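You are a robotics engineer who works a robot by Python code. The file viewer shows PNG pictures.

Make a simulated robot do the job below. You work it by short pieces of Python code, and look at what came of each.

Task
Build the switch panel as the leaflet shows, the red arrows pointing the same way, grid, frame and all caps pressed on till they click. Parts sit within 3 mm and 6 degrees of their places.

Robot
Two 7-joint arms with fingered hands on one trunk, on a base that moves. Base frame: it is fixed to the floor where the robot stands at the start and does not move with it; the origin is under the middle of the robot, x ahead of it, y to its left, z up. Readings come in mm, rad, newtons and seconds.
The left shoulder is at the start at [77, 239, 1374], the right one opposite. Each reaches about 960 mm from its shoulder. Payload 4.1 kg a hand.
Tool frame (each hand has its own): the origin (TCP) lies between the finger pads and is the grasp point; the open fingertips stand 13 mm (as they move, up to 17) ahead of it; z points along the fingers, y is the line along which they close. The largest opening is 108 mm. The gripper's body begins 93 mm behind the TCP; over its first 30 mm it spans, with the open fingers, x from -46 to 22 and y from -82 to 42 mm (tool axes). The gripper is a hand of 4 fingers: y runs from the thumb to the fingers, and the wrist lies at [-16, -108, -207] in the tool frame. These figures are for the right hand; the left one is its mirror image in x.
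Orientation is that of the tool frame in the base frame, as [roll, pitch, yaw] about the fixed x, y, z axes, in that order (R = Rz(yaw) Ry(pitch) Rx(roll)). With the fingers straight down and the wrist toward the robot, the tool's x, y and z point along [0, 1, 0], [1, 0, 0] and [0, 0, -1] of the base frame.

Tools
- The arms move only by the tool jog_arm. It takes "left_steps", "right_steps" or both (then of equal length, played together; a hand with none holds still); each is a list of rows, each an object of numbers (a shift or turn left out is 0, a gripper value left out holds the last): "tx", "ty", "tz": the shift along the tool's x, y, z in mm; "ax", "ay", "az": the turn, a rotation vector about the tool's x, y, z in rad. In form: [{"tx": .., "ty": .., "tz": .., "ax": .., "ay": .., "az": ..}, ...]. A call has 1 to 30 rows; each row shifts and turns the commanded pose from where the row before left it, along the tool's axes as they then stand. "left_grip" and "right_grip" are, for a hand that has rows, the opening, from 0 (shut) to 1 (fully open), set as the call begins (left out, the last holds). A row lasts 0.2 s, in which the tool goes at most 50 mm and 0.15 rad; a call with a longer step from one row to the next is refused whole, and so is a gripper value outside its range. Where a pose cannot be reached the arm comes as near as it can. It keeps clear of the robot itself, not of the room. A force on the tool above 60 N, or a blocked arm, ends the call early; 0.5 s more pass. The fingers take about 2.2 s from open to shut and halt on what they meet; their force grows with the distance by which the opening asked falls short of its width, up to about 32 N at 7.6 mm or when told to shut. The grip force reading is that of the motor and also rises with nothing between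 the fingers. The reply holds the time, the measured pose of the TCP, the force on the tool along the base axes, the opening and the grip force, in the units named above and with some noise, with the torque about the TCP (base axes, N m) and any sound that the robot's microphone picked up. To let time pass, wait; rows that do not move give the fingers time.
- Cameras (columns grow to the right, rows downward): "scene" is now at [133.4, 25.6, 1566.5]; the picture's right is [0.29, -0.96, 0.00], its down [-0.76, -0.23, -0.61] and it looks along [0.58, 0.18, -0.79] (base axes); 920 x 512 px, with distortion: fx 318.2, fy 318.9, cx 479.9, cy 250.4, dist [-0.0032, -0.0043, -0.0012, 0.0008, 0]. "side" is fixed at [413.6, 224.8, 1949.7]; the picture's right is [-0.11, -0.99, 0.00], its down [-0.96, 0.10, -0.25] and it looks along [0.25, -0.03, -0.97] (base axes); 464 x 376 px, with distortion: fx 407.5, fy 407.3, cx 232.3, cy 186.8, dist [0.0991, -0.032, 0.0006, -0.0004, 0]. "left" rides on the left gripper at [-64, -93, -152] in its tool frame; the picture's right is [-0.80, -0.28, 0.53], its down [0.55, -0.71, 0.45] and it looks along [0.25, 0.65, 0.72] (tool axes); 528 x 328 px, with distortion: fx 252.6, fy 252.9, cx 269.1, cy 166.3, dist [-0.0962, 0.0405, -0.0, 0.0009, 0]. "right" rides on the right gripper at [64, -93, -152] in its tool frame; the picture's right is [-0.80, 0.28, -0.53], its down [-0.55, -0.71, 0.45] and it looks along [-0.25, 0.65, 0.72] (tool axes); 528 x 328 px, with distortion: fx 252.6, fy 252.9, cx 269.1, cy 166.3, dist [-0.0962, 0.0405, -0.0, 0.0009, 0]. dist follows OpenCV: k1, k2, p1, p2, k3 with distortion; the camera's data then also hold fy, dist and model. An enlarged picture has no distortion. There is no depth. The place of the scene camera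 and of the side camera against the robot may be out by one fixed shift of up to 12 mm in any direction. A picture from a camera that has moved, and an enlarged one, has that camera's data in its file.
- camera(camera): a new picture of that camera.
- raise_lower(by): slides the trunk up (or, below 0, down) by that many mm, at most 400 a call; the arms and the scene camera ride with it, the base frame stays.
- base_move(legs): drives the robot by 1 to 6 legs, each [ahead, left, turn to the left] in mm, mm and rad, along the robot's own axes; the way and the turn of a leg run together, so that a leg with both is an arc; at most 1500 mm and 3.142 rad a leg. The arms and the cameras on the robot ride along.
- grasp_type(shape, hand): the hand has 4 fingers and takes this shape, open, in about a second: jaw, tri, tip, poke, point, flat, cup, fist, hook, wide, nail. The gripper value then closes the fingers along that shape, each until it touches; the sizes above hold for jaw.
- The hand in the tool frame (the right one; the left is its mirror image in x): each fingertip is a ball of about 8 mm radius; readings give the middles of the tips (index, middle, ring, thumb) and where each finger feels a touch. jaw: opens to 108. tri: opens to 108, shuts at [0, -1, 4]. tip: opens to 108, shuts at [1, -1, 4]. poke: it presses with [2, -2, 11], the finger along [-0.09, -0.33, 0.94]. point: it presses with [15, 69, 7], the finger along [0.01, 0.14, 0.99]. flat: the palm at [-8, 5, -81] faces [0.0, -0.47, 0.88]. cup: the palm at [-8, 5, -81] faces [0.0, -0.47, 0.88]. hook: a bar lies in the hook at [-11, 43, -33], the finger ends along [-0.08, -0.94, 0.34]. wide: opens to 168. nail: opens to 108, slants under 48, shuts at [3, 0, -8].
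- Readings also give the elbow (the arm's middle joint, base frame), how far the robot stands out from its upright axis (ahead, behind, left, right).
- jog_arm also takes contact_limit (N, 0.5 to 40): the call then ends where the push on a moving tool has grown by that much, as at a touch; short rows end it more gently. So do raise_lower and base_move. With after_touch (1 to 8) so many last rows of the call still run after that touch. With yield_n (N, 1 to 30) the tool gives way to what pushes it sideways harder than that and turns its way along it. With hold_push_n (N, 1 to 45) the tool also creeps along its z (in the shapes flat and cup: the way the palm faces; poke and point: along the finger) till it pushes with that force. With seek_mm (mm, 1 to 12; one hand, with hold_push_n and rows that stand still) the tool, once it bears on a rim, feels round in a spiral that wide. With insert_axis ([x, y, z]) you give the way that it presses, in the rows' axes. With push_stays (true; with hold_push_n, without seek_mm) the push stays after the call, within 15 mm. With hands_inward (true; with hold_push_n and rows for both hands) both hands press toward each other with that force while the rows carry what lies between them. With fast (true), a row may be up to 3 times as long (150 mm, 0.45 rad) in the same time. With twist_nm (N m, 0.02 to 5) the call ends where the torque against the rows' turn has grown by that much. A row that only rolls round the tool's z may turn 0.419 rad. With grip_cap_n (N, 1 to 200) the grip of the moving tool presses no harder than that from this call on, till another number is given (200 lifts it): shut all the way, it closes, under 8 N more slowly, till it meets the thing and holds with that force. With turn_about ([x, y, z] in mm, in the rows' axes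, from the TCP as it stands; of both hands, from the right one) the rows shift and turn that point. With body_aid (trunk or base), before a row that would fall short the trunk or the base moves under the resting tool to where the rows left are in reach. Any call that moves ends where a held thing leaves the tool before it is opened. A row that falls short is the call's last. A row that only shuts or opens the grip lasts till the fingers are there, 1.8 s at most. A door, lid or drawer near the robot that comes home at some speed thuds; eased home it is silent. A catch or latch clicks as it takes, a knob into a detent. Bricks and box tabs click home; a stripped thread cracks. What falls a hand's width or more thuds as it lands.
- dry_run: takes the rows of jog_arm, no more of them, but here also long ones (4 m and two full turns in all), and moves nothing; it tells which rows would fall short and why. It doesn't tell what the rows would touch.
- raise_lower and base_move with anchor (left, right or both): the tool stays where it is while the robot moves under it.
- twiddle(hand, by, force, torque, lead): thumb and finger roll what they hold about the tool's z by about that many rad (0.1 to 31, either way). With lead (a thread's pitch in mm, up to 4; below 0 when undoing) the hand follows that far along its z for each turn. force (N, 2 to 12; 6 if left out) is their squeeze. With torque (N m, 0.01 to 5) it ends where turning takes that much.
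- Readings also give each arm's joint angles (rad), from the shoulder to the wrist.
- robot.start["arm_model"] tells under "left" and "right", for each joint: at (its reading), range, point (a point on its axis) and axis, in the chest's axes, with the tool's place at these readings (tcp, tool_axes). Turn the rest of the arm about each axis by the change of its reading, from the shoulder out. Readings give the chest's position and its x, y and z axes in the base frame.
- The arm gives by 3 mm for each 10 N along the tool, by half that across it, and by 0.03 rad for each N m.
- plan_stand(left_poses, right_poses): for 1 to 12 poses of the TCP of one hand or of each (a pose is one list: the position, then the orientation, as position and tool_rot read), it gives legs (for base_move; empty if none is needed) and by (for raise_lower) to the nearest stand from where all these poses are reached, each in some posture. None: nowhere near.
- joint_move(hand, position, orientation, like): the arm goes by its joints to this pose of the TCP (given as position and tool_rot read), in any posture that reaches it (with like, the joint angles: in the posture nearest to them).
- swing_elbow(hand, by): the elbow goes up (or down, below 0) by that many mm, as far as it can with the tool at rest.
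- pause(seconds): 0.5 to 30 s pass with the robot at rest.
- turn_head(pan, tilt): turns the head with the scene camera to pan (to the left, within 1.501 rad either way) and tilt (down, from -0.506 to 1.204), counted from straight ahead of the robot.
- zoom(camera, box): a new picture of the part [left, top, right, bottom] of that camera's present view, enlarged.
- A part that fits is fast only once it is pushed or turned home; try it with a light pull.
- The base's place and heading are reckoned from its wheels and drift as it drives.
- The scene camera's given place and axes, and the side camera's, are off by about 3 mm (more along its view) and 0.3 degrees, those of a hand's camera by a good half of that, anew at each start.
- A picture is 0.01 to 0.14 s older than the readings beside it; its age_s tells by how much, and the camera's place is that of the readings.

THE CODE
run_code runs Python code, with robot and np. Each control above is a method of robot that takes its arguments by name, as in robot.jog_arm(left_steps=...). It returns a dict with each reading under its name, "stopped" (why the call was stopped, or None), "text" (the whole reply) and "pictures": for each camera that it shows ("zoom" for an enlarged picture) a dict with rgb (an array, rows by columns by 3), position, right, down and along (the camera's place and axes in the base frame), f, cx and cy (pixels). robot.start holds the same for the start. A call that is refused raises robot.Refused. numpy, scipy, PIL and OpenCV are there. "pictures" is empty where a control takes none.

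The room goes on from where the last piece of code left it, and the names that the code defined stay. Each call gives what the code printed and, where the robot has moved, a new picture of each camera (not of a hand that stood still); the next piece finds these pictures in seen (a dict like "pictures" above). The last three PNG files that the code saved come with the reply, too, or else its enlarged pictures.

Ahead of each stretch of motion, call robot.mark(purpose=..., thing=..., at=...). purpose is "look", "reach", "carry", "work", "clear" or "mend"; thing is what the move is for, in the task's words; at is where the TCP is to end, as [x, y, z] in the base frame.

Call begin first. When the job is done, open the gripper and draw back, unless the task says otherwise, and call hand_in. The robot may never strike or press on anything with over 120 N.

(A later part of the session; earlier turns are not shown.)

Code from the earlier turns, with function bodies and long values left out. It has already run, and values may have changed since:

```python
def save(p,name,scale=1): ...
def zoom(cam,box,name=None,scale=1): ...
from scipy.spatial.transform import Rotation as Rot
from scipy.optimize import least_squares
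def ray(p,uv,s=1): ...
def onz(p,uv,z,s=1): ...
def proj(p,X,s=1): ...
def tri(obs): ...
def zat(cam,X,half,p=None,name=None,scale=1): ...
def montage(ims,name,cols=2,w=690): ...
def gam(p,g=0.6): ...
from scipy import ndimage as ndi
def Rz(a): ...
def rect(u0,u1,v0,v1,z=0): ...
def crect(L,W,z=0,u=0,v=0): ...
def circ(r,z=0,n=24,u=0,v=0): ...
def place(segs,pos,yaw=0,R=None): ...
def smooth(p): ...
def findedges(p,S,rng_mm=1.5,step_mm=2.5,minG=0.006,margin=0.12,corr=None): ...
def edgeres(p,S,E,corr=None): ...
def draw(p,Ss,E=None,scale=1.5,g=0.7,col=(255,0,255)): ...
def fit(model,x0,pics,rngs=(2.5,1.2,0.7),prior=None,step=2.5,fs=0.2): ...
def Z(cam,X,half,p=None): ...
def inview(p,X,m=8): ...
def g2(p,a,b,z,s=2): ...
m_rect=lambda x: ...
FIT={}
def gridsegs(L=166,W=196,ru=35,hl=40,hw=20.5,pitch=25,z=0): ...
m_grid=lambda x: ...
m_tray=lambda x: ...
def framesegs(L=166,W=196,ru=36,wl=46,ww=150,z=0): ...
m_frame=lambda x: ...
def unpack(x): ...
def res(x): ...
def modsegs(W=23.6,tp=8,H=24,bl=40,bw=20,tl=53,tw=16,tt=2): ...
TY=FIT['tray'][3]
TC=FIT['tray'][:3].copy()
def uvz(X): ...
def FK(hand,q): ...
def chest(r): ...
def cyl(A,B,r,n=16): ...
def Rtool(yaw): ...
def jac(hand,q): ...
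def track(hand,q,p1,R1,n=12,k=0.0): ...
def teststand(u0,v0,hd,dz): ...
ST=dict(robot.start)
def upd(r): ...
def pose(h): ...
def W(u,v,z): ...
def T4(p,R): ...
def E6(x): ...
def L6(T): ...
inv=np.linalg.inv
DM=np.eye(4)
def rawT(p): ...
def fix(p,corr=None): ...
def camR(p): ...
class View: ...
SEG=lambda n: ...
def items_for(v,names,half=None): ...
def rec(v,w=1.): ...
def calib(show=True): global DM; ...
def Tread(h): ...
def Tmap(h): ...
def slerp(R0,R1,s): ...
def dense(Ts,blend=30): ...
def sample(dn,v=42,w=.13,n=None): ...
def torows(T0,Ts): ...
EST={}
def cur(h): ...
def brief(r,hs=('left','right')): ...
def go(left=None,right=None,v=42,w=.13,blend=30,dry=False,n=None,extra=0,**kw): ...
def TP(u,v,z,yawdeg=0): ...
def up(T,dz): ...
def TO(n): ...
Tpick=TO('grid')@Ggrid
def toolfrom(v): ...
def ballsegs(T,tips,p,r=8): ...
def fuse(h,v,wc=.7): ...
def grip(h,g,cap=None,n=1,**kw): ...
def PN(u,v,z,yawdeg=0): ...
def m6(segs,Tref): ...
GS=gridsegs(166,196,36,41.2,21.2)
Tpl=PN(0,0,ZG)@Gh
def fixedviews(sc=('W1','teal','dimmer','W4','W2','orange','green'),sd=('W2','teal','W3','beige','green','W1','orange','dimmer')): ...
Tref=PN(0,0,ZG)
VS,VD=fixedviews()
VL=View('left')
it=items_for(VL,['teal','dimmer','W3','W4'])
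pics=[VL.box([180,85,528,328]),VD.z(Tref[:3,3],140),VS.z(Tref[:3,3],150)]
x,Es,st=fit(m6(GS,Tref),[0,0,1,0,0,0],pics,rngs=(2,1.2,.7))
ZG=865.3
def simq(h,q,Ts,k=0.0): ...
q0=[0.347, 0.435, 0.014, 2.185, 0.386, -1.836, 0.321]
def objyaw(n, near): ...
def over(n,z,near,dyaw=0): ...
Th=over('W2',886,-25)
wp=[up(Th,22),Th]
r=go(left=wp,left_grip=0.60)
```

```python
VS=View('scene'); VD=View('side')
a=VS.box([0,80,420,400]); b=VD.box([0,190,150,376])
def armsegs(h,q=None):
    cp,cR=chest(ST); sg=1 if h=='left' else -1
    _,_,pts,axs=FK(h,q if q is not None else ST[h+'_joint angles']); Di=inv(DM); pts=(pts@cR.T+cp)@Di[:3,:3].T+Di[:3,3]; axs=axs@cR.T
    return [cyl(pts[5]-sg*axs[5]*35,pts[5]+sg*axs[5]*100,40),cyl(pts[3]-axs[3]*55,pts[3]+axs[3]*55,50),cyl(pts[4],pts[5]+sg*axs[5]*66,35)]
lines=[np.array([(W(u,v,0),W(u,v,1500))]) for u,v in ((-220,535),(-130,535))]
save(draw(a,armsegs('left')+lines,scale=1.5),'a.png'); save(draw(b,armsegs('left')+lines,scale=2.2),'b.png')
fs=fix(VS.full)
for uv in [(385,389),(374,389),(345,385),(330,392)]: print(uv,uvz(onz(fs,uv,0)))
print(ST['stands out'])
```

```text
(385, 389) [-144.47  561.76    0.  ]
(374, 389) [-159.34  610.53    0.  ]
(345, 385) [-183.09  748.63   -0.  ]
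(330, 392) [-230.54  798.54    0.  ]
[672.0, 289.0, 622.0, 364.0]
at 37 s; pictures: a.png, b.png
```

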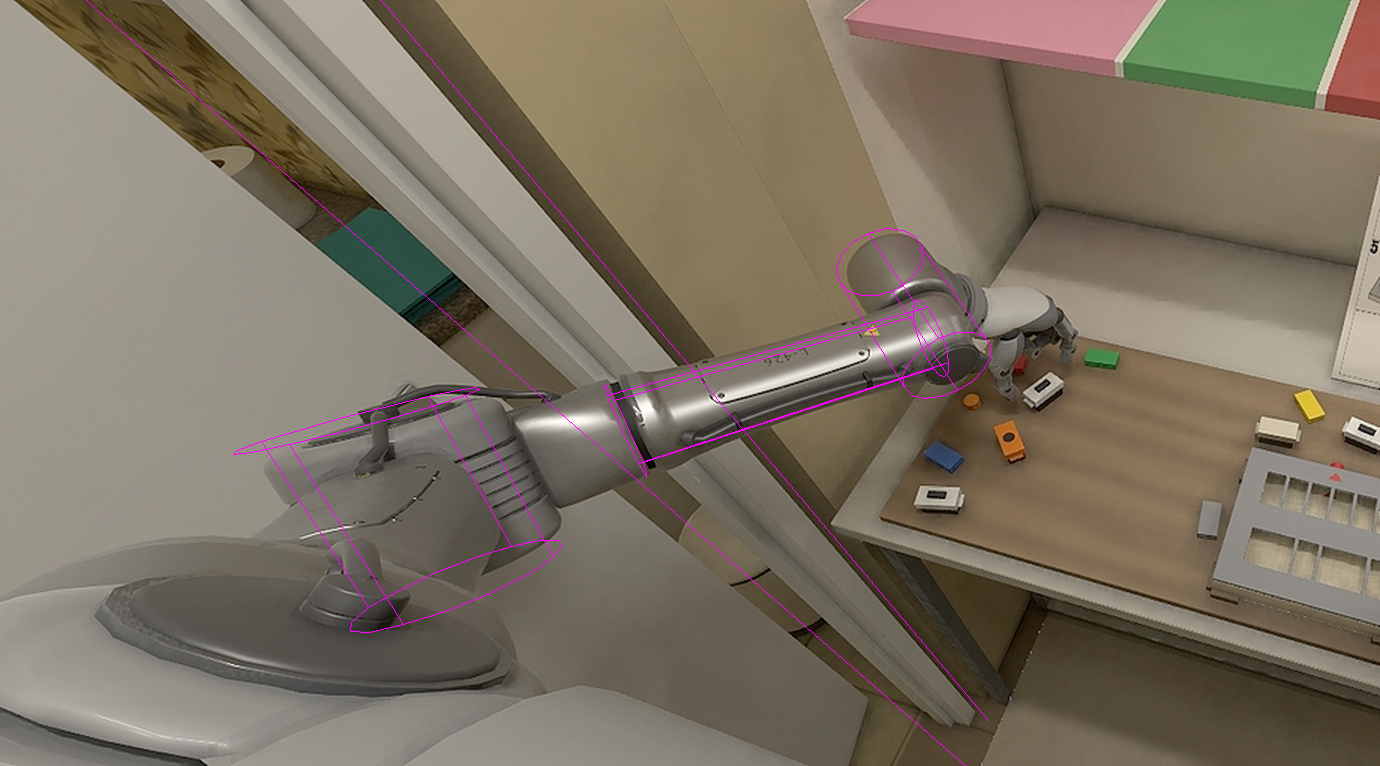

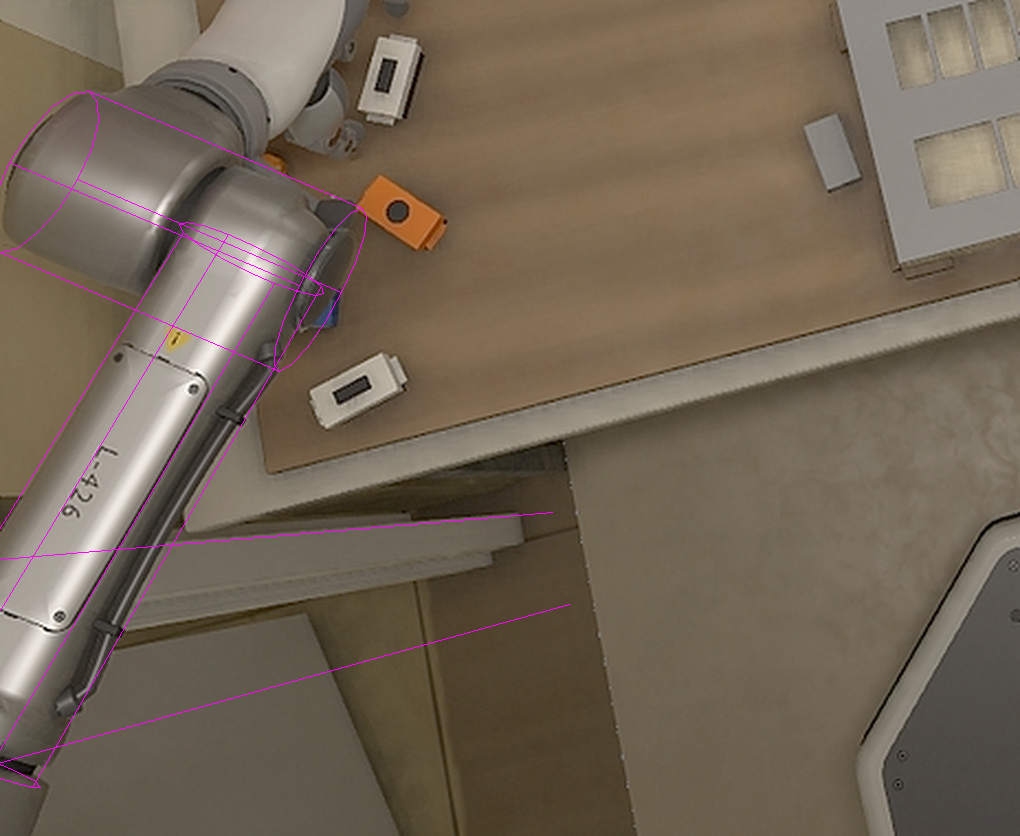

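```python
def armspheres(h,q):
    cp,cR=chest(ST); sg=1 if h=='left' else -1
    p,R,pts,axs=FK(h,q); pts=pts@cR.T+cp; axs=axs@cR.T; p=cR@p+cp; R=cR@R
    fe=pts[5]+sg*axs[5]*66; L=[]
    for s in np.linspace(0,1,4): L.append((pts[2]+s*(pts[3]-pts[2]),60))
    L.append((pts[3],85))
    for s in np.linspace(0,1,6): L.append((pts[4]+s*(fe-pts[4]),45))
    L+=[(pts[5],54),(fe,52),(pts[6],45),(p+R@[-sg*64,-93,-152],25),(p+R@[sg*14,-40,-115],48),(p+R@[sg*14,5,-80],40),(p+R@[sg*5,25,-40],28),(p+R@[0,-25,-30],25)]
    Di=inv(DM); return np.array([uvz(Di[:3,:3]@c+Di[:3,3]) for c,_ in L]),np.array([r for _,r in L])
BOX={'leftwall':([-130,540,0],[600,900,2500]),'jamb':([-172,556,0],[-120,900,2500]),'door':([-1200,720,0],[-100,900,2500]),'rightwall':([-2000,-900,0],[600,-540,2500]),
'shelf':([172,-540,1205],[480,540,1240]),'leaflet':([243,-275,820],[400,155,1150]),'table':([-128,-550,0],[480,540,835])}
def clearance(C,r):
    out={}
    for n,(a,b) in BOX.items():
        d=np.linalg.norm(np.maximum(0,np.maximum(np.array(a)-C,C-np.array(b))),axis=1)-r; out[n]=d.min()
    return out
def check(paths):
    qs={h:np.array(ST[h+'_joint angles']) for h in('left','right')}; cp,cR=chest(ST); worst={}; N=len(next(iter(paths.values()))); jm=9
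    for i in range(N):
        sp={}
        for h in qs:
            if h in paths:
                T=DM@paths[h][i]; qs[h],e,_,_=track(h,qs[h],cR.T@(T[:3,3]-cp),cR.T@T[:3,:3],n=2,k=.01); worst['-err']=min(worst.get('-err',0),-e)
            sp[h]=armspheres(h,qs[h])
            if h in paths:
                for n,d in clearance(*sp[h]).items():
                    if n!='table': worst[n]=min(worst.get(n,1e9),d)
        d=(np.linalg.norm(sp['left'][0][:,None]-sp['right'][0][None],axis=2)-sp['left'][1][:,None]-sp['right'][1][None]).min(); worst['arms']=min(worst.get('arms',1e9),d)
    return {n:round(float(d)) for n,d in worst.items() if d<80},{h:(qs[h].round(2).tolist(),sp[h][0][4].round().tolist()) for h in paths}
def go(left=None,right=None,v=42,w=.13,blend=30,dry=False,n=None,extra=0,minclear=12,**kw):
    plans={h:dense([cur(h)]+list(wp),blend) for h,wp in (('left',left),('right',right)) if wp is not None}
    N=n or max(len(sample(d,v,w)) for d in plans.values())
    paths={h:sample(d,v,w,N) for h,d in plans.items()}
    steps={h+'_steps':torows(cur(h),paths[h])+[{'tx':0}]*extra for h in plans}
    far=any(np.linalg.norm(L6(inv(cur(h))@P[-1])/[1,1,1,4,4,4])>60 for h,P in paths.items())
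    if far or dry:
        cl,ends=check(paths); rd=robot.dry_run(**steps); ok=rd['text'].startswith('every row is in reach')
        print(N,'rows; clear',cl,ends,'' if ok else rd['text'])
        if dry: return rd
        assert ok and all(d>=minclear for k,d in cl.items() if k!='-err'),'not moved'
    r=upd(robot.jog_arm(**steps,**kw))
    for h,wp in (('left',left),('right',right)):
        if wp is None: continue
        if r['stopped'] or 'hold_push_n' in kw: EST.pop(h,None)
        else:
            e=L6(inv(wp[-1])@Tmap(h)); print(h,'reading - plan (tool axes)',e.round(1))
            EST[h]=wp[-1]@E6(e*.6) if np.linalg.norm(e[:3])<3 and np.linalg.norm(e[3:])<15 else Tmap(h)
    brief(r,list(plans)); return r
print(clearance(*armspheres('left',ST['left_joint angles'])))
VL=View('left'); it=items_for(VL,['W2','orange','green'],50); print(VL.locate(it,rngs=(3,1.5,.7)))
Tt=toolfrom(VL); print(uvz(Tt[:3,3]),L6(inv(Tmap('left'))@Tt),uvz(FIT['W2'][:3]))
tips=ST['left_fingertips']; c=VL.box([190,130,380,310])
print(VS.locate(items_for(VS,['grid','W1','teal','dimmer','W4','orange','green']),rngs=(2,1,.7)))
e=VS.z(Tt[:3,3],70); f=VD.z(Tt[:3,3],70)
montage([draw(c,[SEG('W2'),ballsegs(Tt,tips,c)],g=.5),draw(e,ballsegs(Tt,tips,e),g=.5),draw(f,ballsegs(Tt,tips,f),g=.5)],'a.png',2,900)
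```

```text
{'leftwall': np.float64(35.46499761440572), 'jamb': np.float64(24.293813477035386), 'door': np.float64(100.29907382100669), 'rightwall': np.float64(809.6110822068674), 'shelf': np.float64(146.8328324759885), 'leaflet': np.float64(209.3204772982142), 'table': np.float64(54.566482725082665)}
(array([-0.45,  0.05,  0.36, -6.51,  0.67,  1.44]), 119, 0.06, 0.88)
[100.34 365.36 883.16] [-0.29  1.11  0.87  1.94  2.76 -3.31] [101.67 366.4  856.02]
(array([-1.31, -0.53, -0.17, -0.86,  1.39, -0.1 ]), 927, 0.08, 0.83)
at 37 s; pictures: a.png
```

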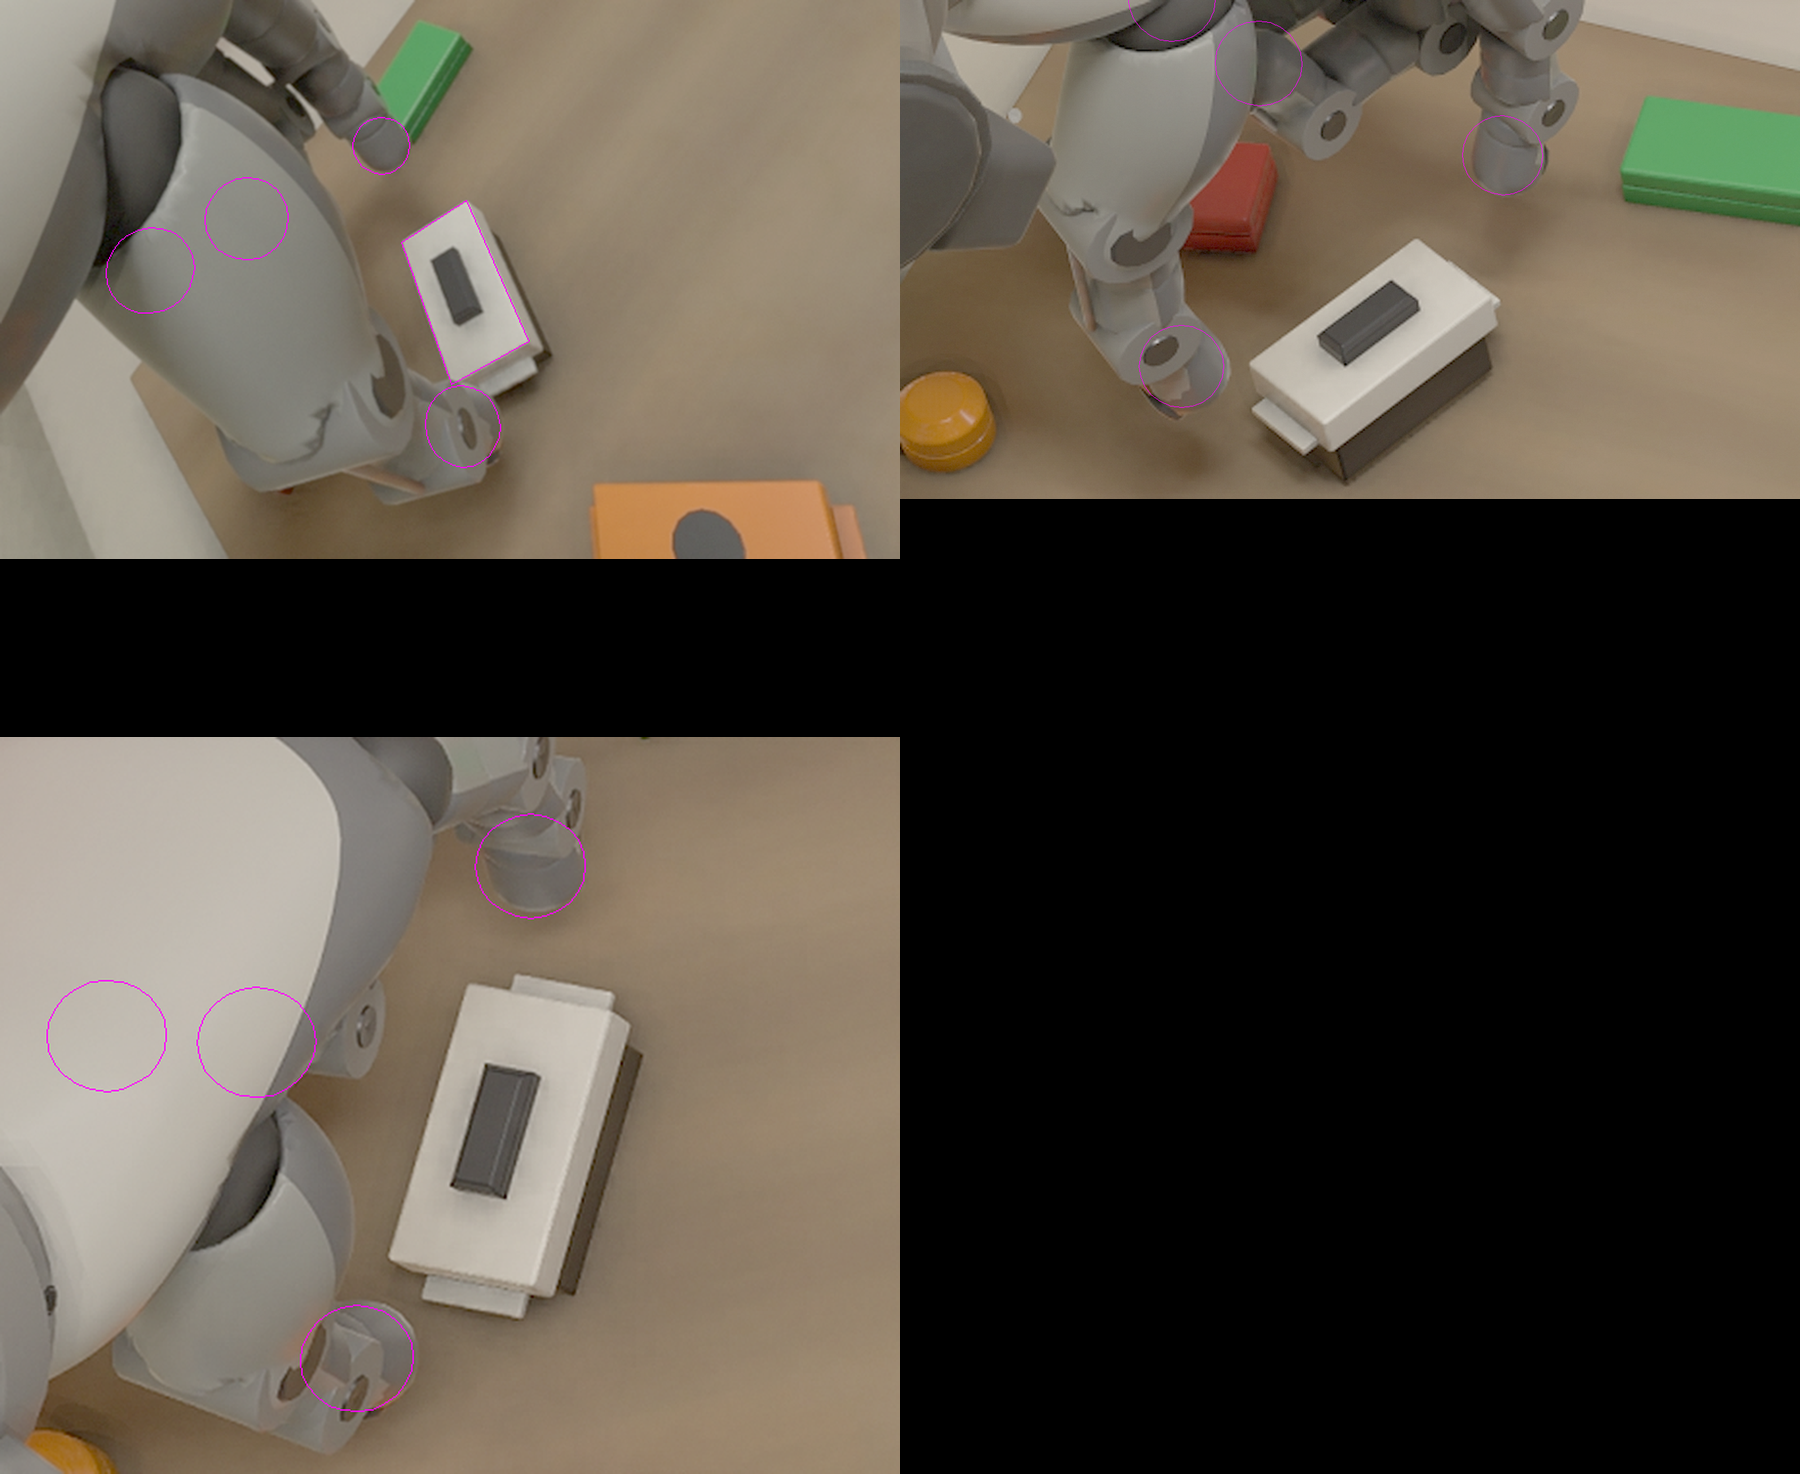

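```python
def Gtip(h,zball,mid=(1.3,-.5,3.6),skew=2.6):
    """tool pose in the part's frame (origin: middle of its top, x along the pinch)"""
    sg=1 if h=='left' else -1; R=Rtool(np.radians(skew*sg)); m=np.array(mid)*[sg,1,1]
    return T4(np.array([0,0,zball])-R@m,R)
def TOn(n,near): return T4(FIT[n][:3],Rz(TY+np.radians(objyaw(n,near))))
rec(VL,.6);rec(VS); fuse('left',VL)
Tpick=TOn('W2',-25)@Gtip('left',-6.5)
r=go(left=[up(Tpick,16),Tpick],v=10,blend=8,contact_limit=4)
if not r['stopped']: r=grip('left',0,9)
VL=View('left'); VS=View('scene'); Tt=cur('left'); tips=ST['left_fingertips']
c=VL.box([190,130,380,310]); e=VS.z(Tt[:3,3],70)
montage([draw(c,[SEG('W2'),ballsegs(Tt,tips,c)],g=.5),draw(e,[SEG('W2'),ballsegs(Tt,tips,e)],g=.5)],'a.png',2,900)
```

```text
left reading - plan (tool axes) [ 0.5  1.6 -1.5 -5.3 -1.1 -1.5]
left uvz [103.3 364.9 854.6] yaw -22.8 tilt [ 0. -0.] F [-0.1 -0.1  0. ] Tq [0.01, 0.0, -0.04] w 64.3 gf 0.2 elbow [-311.  523. 1153.] 
   tips [[-0.4, 39.2, 4.2], [9.5, -4.0, -50.6], [27.4, -8.4, -58.9], [3.5, -40.3, 2.8]] q [0.339, 0.922, -0.737, 1.627, 0.763, -0.682, 0.279]
t 39.2 stopped None ["left joints allow a turn about the tool's z of: [2.967, -3.316]"] chest z 1373.5
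left uvz [103.3 363.8 855.2] yaw -22.8 tilt [ 0. -0.] F [0.  0.7 1.7] Tq [0.01, 0.06, -0.02] w 47.8 gf 9.3 elbow [-310.  523. 1152.] 
   tips [[0.3, 29.3, 4.2], [8.2, -3.8, -56.9], [27.0, -6.7, -64.8], [2.3, -35.2, 1.6]] q [0.34, 0.922, -0.737, 1.627, 0.764, -0.684, 0.279]
t 40.9 stopped None ['left_mean force: [0.02, -0.04, 0.4]', 'left_touch: [[0.1, 23.6, 4.1], -, -, [3.0, -28.5, 5.0]]', 'right_mean force: [-0.08, -0.03, 0.1]', "left joints allow a turn about the tool's z of: [2.967, -3.316]"] chest z 1373.6
at 41 s; pictures: scene, left, side, a.png
```

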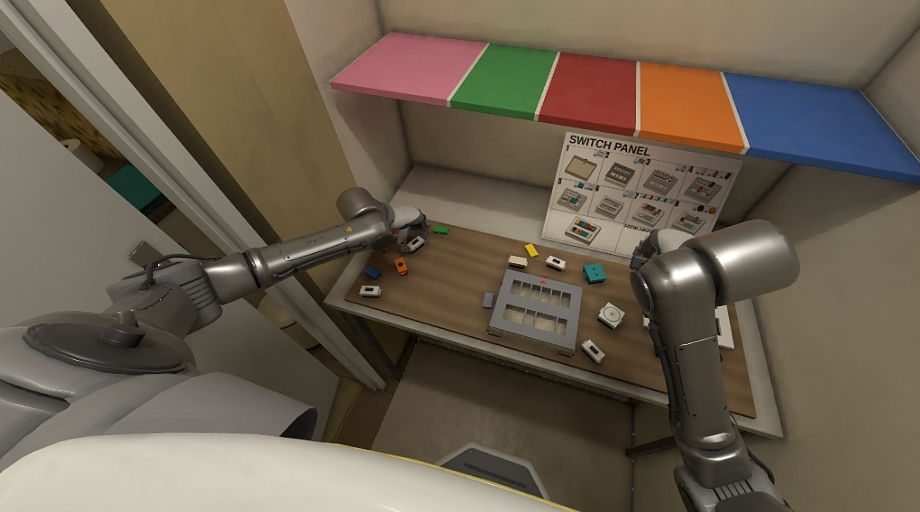

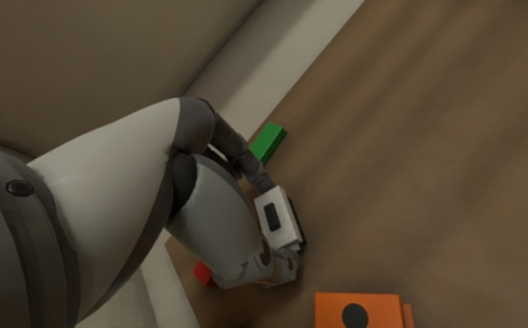

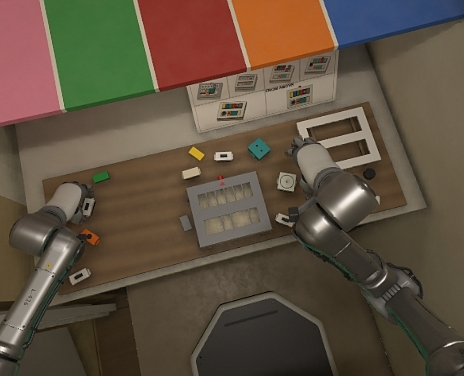

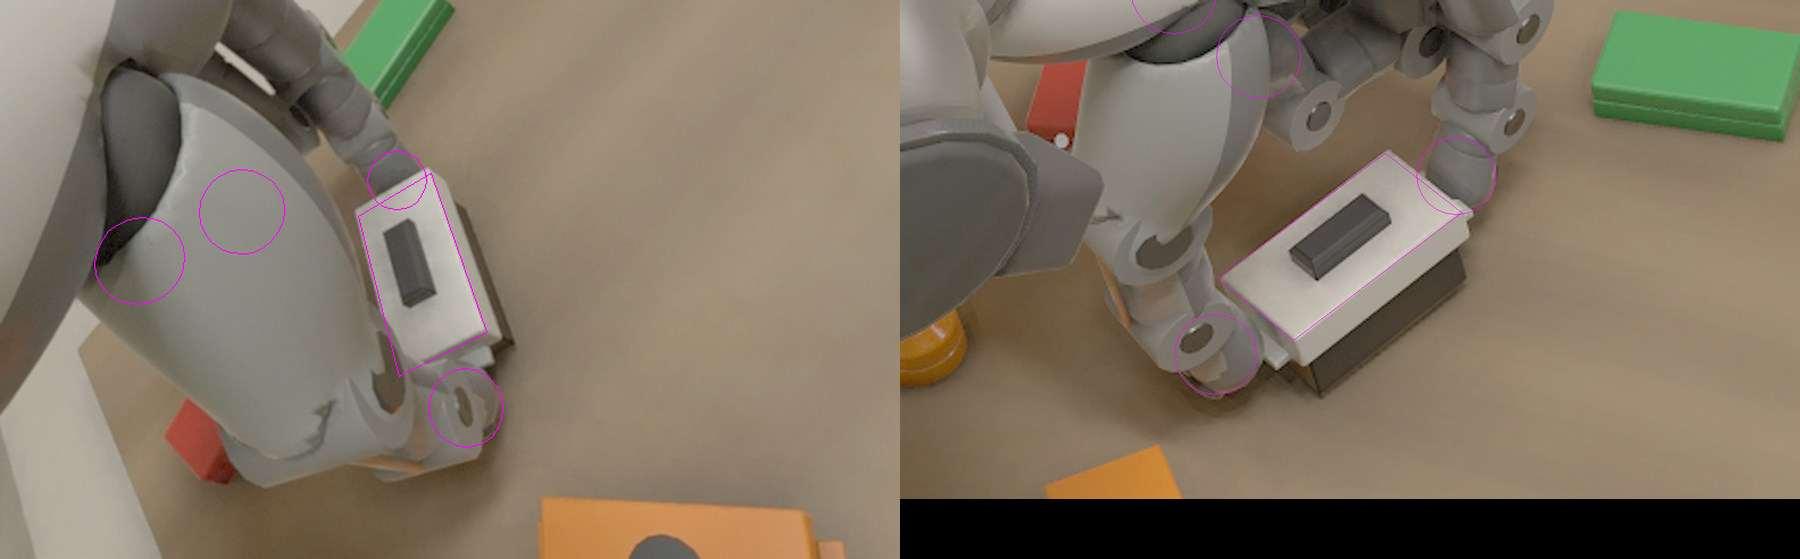

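```python
ZM=ZG+8.5     # top of a seated module
SLOT={1:(36,62.5),2:(36,37.5),3:(36,12.5),4:(36,-12.5),5:(36,-37.5),6:(36,-62.5),'dimmer':(-36,50),'orange':(-36,12.5),'teal':(-36,-25),'beige':(-36,-62.5)}
def slotT(k,z): return TO('grid')@T4([SLOT[k][0],SLOT[k][1],z-FIT['grid'][2]],np.eye(3))
Gh=inv(TOn('W2',-25))@cur('left')
Tpl=slotT(1,ZM)@Gh
robot.mark(purpose='carry',thing='white switch module',at=up(Tpl,7)[:3,3].round().tolist())
T0=cur('left')
r=go(left=[up(T0,55),up(Tpl,45),up(Tpl,22)],blend=[30,20])
```

```text
11 rows; clear {'-err': 0, 'leftwall': 40, 'jamb': 28} {'left': ([0.36, 0.32, -0.91, 1.82, -0.1, -1.45, 1.1], [-288.0, 324.0, 1034.0])} 
left reading - plan (tool axes) [-0.4 -1.1 -1.6 -1.5 -1.5  5.9]
left uvz [ 36.4  61.2 895.4] yaw 2.3 tilt [ 0.01 -0.  ] F [-0.4 -0.5  0.7] Tq [-0.01, 0.0, 0.01] w 42.3 gf 9.5 elbow [-290.  324. 1030.] 
   tips [[-0.9, 24.1, 4.4], [9.9, -1.8, -63.7], [26.3, -4.8, -71.3], [3.3, -32.6, 2.9]] q [0.344, 0.314, -0.906, 1.845, -0.108, -1.461, 1.082]
t 43.6 stopped None ['left_touch: [[-0.2, 20.0, 4.3], -, -, [2.1, -24.8, 2.8]]', "left joints allow a turn about the tool's z of: [4.538, -1.047]"] chest z 1372.9
at 44 s; pictures: scene, left, side
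```

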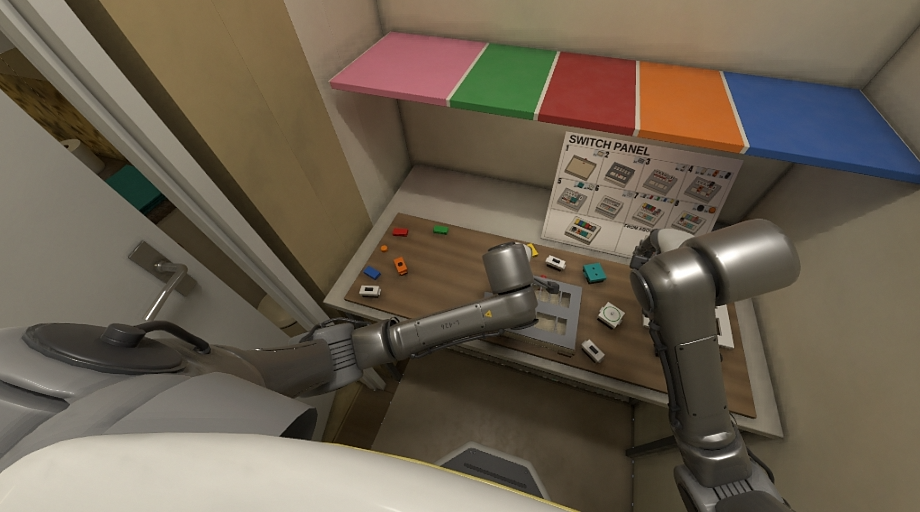

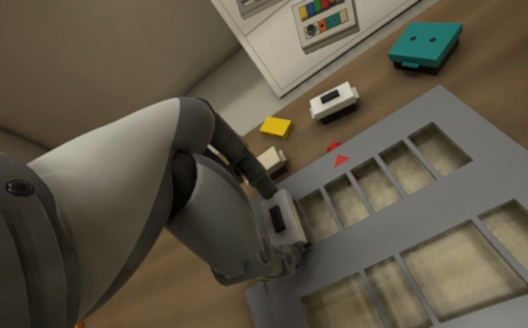

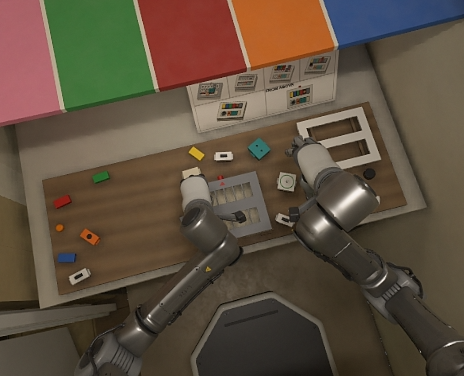

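```python
def box(L,Wd,z0,z1,u=0,v=0): return (np.array([u-L/2,v-Wd/2,z0]),np.array([u+L/2,v+Wd/2,z1]))
def boxedges(b,which='tbv'):
    a,c=b; s=[]
    if 't' in which: s+=rect(a[0],c[0],a[1],c[1],c[2])
    if 'b' in which: s+=rect(a[0],c[0],a[1],c[1],a[2])
    if 'v' in which: s+=[((x,y,a[2]),(x,y,c[2])) for x in(a[0],c[0]) for y in(a[1],c[1])]
    return s
def chop(segs,st=2.5,trim=.8):
    out=[]
    for A,B in np.array(segs,float):
        L=np.linalg.norm(B-A)
        if L<2*trim+.5: continue
        d=(B-A)/L; n=max(1,int(round((L-2*trim)/st))); t=np.linspace(trim,L-trim,n+1); out+=[(A+d*t[i],A+d*t[i+1]) for i in range(n)]
    return np.array(out)
def hidden(X,cam,T,boxes,eps=.15):
    Ti=inv(T); X=X@Ti[:3,:3].T+Ti[:3,3]; c=Ti[:3,:3]@cam+Ti[:3,3]; d=c-X; d[np.abs(d)<1e-9]=1e-9; hid=np.zeros(len(X),bool)
    for a,b in boxes:
        t1=(a+eps-X)/d;t2=(b-eps-X)/d; lo=np.minimum(t1,t2).max(1);hi=np.maximum(t1,t2).min(1); hid|=(hi>np.maximum(lo,0))&(lo<1)
    return hid
def modmodel(kind):
    Wd=48.5 if kind in('teal','dimmer') else 23.5
    plate=box(44.8,Wd,-8.5,0); tab=box(52.8,15.9,-8.5,-7); body=box(40,Wd-3.5,-23,-8.5); B=[plate,tab,body]
    s=boxedges(plate)+boxedges(tab,'t')+boxedges(body,'v')
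    if kind=='W':
        st=box(20,8,0,3); B+=[st,box(18,6,3,4)]; s+=boxedges(st,'tb')
    if kind=='orange': s+=circ(7,0,16)
    if kind=='teal': s+=circ(2.5,0,10,0,9.5)+circ(2.5,0,10,0,-9.5)
    return dict(B=B,S=np.concatenate([chop([x for x in s if np.linalg.norm(np.subtract(*x))>2.9]),np.array([x for x in s if np.linalg.norm(np.subtract(*x))<=2.9]).reshape(-1,2,3)]))
def handballs(h,T=None):
    """rough spheres of thumb and index, to leave out hidden edges"""
    T=cur(h) if T is None else T; tp=np.array(ST[h+'_fingertips']); sg=1 if h=='left' else -1; L=[]
    for t,s in ((tp[0],1),(tp[3],-1)):
        L+=[(t,8.5),(t+[0,s*4,-14],10.5),(t+[0,s*6,-26],11)]
    t=tp[3]; L+=[(t+[0,-6,-42],14),(t*.5+[0,-18,-62],20),(np.array([0,-35,-85]),26),(np.array([sg*14,-10,-100]),45)]
    return [(T[:3,:3]@c+T[:3,3],r) for c,r in L]
def byballs(X,cam,balls):
    hid=np.zeros(len(X),bool); d=cam-X; n=np.linalg.norm(d,axis=1); d=d/n[:,None]
    for c,r in balls:
        t=((c-X)*d).sum(1); hid|=(t>2)&(t<n)&(np.linalg.norm(c-X-t[:,None]*d,axis=1)<r)
    return hid
def visible(p,S,occ=(),balls=()):
    X=S.mean(1); cam=fix(p)['position']; hid=byballs(X,cam,balls)
    for T,B in occ: hid|=hidden(X,cam,T,B)
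    return ~hid
def putT(S,T): return S@T[:3,:3].T+T[:3,3]
def fit6(M,T0,pics,rngs=(2.5,1.3,.7,.5),prior=(3,3,3,60,60,60),occ=(),balls=(),wts=None):
    x=np.zeros(6)
    for rg in rngs:
        T=T0@E6(x); S=putT(M['S'],T); vis=[visible(p,S,[(T,M['B'])]+list(occ),balls) for p in pics]
        Es=[findedges(p,S[m],rg,9) for p,m in zip(pics,vis)]
        def f(x):
            S=putT(M['S'],T0@E6(x)); return np.concatenate([edgeres(p,S[m],E)*(wts[i] if wts else 1) for i,(p,m,E) in enumerate(zip(pics,vis,Es))]+[x/np.array(prior)*.25])
        so=least_squares(f,x,loss='cauchy',f_scale=max(.15,rg/5),x_scale='jac'); x=so.x
    T=T0@E6(x); S=putT(M['S'],T)
    st=[(p['cam'],len(E),round(float(np.median(np.abs(edgeres(p,S[m],E)))),2) if len(E) else None) for p,m,E in zip(pics,vis,Es)]
    return T,st,[draw(p,S[m],E,scale=2,g=.5) for p,m,E in zip(pics,vis,Es)]
MM={k:modmodel(k) for k in('W','plain','orange','teal','dimmer')}
PLACED=[]   # (pose, model) of the parts on the panel
GSC=chop(GS,4,1.5)
def locpanel(v,extra=(),balls=(),occ=(),boxs=None,rngs=(2.5,1.3,.7,.5),base=None):
    S=putT(GSC if base is None else base,TO('grid')); oc=[(T,M['B']) for T,M in PLACED]+list(occ)
    S=np.concatenate([S]+[putT(M['S'],T) for T,M in PLACED]); S=S[visible(v.full,S,oc,balls)]
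    pics=[v.box(b) for b in boxs] if boxs else [v.z(W(0,0,ZG),140)]
    out=v.locate([(p,S) for p in pics]+items_for(v,extra),rngs=rngs,step=9); print(v.cam,'located',out); return out
balls=handballs('left'); Tm0=cur('left')@inv(Gh)@T4([-2.3,0,-4],np.eye(3))
VL=View('left'); locpanel(VL,['teal','W3'],balls,[(Tm0,MM['W']['B'])],boxs=[[240,130,400,240],[370,80,528,200],[280,220,460,328],[400,170,528,290]])
VR=View('right'); locpanel(VR,['teal','W3','dimmer','W4'],balls,boxs=[[0,90,200,310]])
pics=[VL.z(Tm0[:3,3],48),VR.z(Tm0[:3,3],50)]
Tm,st,ims=fit6(MM['W'],Tm0,pics,balls=balls); print(L6(inv(slotT(1,ZM))@Tm),st)
Tm1,st,_=fit6(MM['W'],Tm0,pics[:1],balls=balls); print(L6(inv(slotT(1,ZM))@Tm1),st)
montage(ims+[draw(*VL.items[0],VL.Es[0]),draw(*VL.items[2],VL.Es[2])],'a.png',2,900)
```

```text
left located (array([-0.66,  1.54, -0.76, -1.32,  4.11,  0.21]), 475, 0.1, 0.83)
right located (array([ 0.9 ,  3.84,  0.72,  3.94, -3.54,  4.48]), 456, 0.22, 0.6)
[-2.41  0.11 18.54  2.09 40.9   8.47] [('left', 59, 0.13), ('right', 59, 0.17)]
[ -1.91  -1.02  18.08 214.72  82.86  14.36] [('left', 76, 0.09)]
at 44 s; pictures: a.png
```

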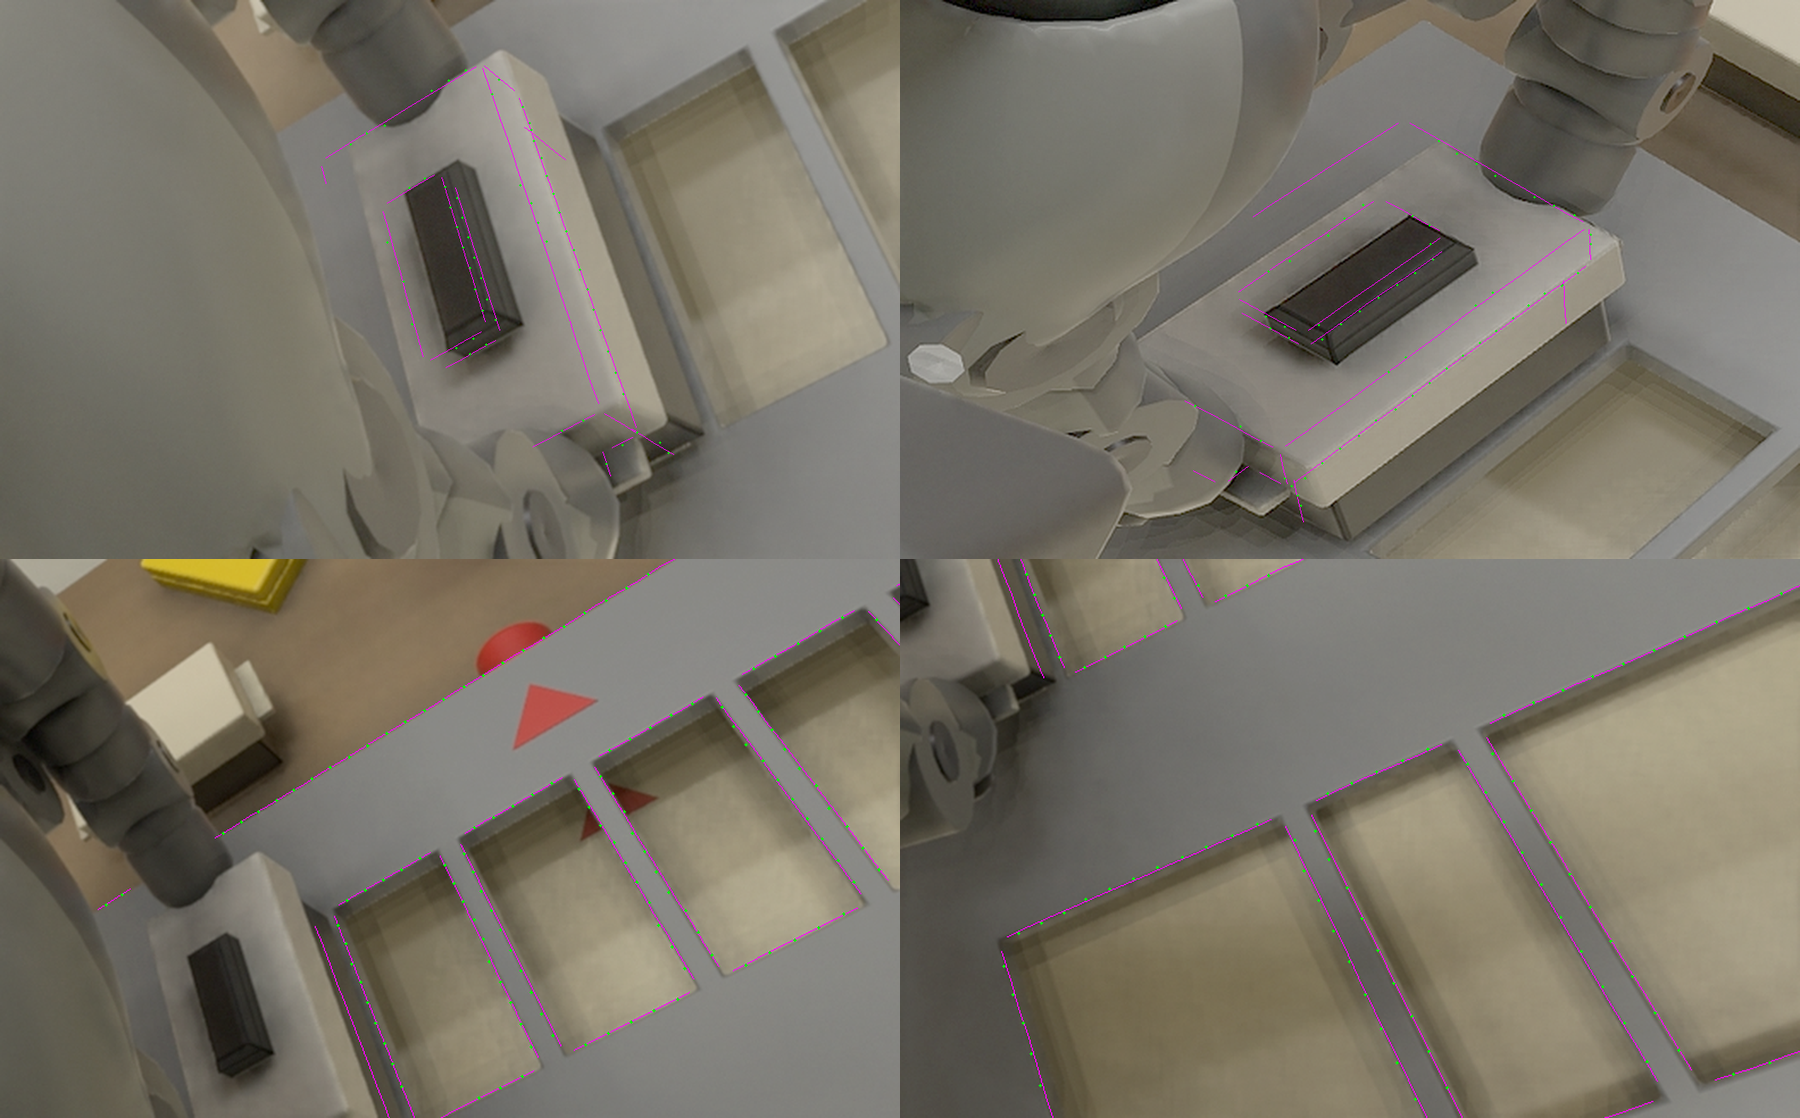

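```python
def gradim(p,s):
    k='_g%.1f'%s
    if k not in p:
        a=np.sqrt(p['rgb'].astype(np.float32)/255.); a=ndi.gaussian_filter(a,(1,1,0))
        gx=np.gradient(a,axis=1);gy=np.gradient(a,axis=0); ch=[]
        for t in np.arange(8)*np.pi/8:
            g=np.linalg.norm(gx*np.cos(t)+gy*np.sin(t),axis=2); g=np.clip(g-.002,0,.03)**.6
            g=g-0.6*np.clip(np.linalg.norm(-gx*np.sin(t)+gy*np.cos(t),axis=2)-.002,0,.03)**.6
            ch.append(ndi.gaussian_filter(np.maximum(g,0),s))
        p[k]=np.stack(ch)
    return p[k]
def score(pics,Ss,xs,T0,smm):
    """xs: n x 6 offsets of the model (segments Ss per picture, in the part's frame)"""
    Rr=T0[:3,:3]@Rot.from_rotvec(xs[:,3:]/1000).as_matrix(); tt=xs[:,:3]@T0[:3,:3].T+T0[:3,3]; tot=np.zeros(len(xs))
    for p,S in zip(pics,Ss):
        if len(S)==0: continue
        q=fix(p); dep=(T0[:3,3]-q['position'])@q['along']; G=gradim(p,max(.5,round(smm*p['f']/dep*2)/2))
        X=np.einsum('nij,mj->nmi',Rr,S.mean(1))+tt[:,None]; uv=proj(q,X.reshape(-1,3)).reshape(len(xs),-1,2)
        S0_=putT(S,T0); d=proj(q,S0_[:,1])-proj(q,S0_[:,0]); k=np.round((np.arctan2(d[:,1],d[:,0])+np.pi/2)/(np.pi/8)).astype(int)%8
        u=np.clip(np.round(uv[...,0]).astype(int),0,G.shape[2]-1);v=np.clip(np.round(uv[...,1]).astype(int),0,G.shape[1]-1)
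        ins=(uv[...,0]>0)&(uv[...,0]<G.shape[2]-1)&(uv[...,1]>0)&(uv[...,1]<G.shape[1]-1)
        tot+=(G[k[None],v,u]*ins).sum(1)
    return tot
RNG=np.random.default_rng(0)
def coarse(M,T0,pics,sd=(2.5,2.5,3,80,40,40),occ=(),balls=(),n=6000):
    S=putT(M['S'],T0); Ss=[M['S'][visible(p,S,[(T0,M['B'])]+list(occ),balls)] for p in pics]; sd=np.array(sd,float)
    xs=RNG.normal(size=(n,6))*sd
    for smm,k in ((.7,.35),(.5,.2),(.3,.1),(.2,.05),(.15,0)):
        sc=score(pics,Ss,xs,T0,smm); sc=sc*(1-.01*((xs/sd)**2).sum(1)); top=xs[np.argsort(-sc)[:60]]
        if k: xs=np.concatenate([top,top[RNG.integers(0,60,n//2)]+RNG.normal(size=(n//2,6))*sd*k])
    return T0@E6(top[0])
def getpose(M,T0,pics,balls=(),occ=(),sd=(2.5,2.5,3,80,40,40),prior=(3,3,3,60,60,60)):
    return fit6(M,coarse(M,T0,pics,sd,occ,balls),pics,rngs=(.8,.5,.4),balls=balls,occ=occ,prior=prior)
VR=View('right'); print(VR.locate(items_for(VR,['teal','W3','dimmer','W4']),rngs=(2,1,.6))); locpanel(VR,['teal','W3','dimmer','W4'],balls,boxs=[[0,90,200,310]],rngs=(.7,.5))
pics=[VL.z(Tm0[:3,3],48),VR.z(Tm0[:3,3],50)]
Tm,st,ims=getpose(MM['W'],Tm0,pics,balls=balls); print(L6(inv(slotT(1,ZM))@Tm),st)
Tm1,st,_=getpose(MM['W'],Tm0,pics[:1],balls=balls); print(L6(inv(slotT(1,ZM))@Tm1),st)
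montage(ims+[draw(*VR.items[0],VR.Es[0],scale=2)],'a.png',2,900)
```

```text
(array([-0.48,  0.86, -0.07, -1.95, -0.27,  1.22]), 203, 0.04, 0.98)
right located (array([ 1.54,  3.04,  0.76,  5.95, -3.59,  3.44]), 458, 0.22, 0.59)
[ -1.36  -2.49  16.17 -68.58  25.51  -8.71] [('left', 88, 0.11), ('right', 91, 0.12)]
[ -3.43  -3.59  19.71 -90.92  60.32   8.45] [('left', 96, 0.09)]
at 44 s; pictures: a.png
```

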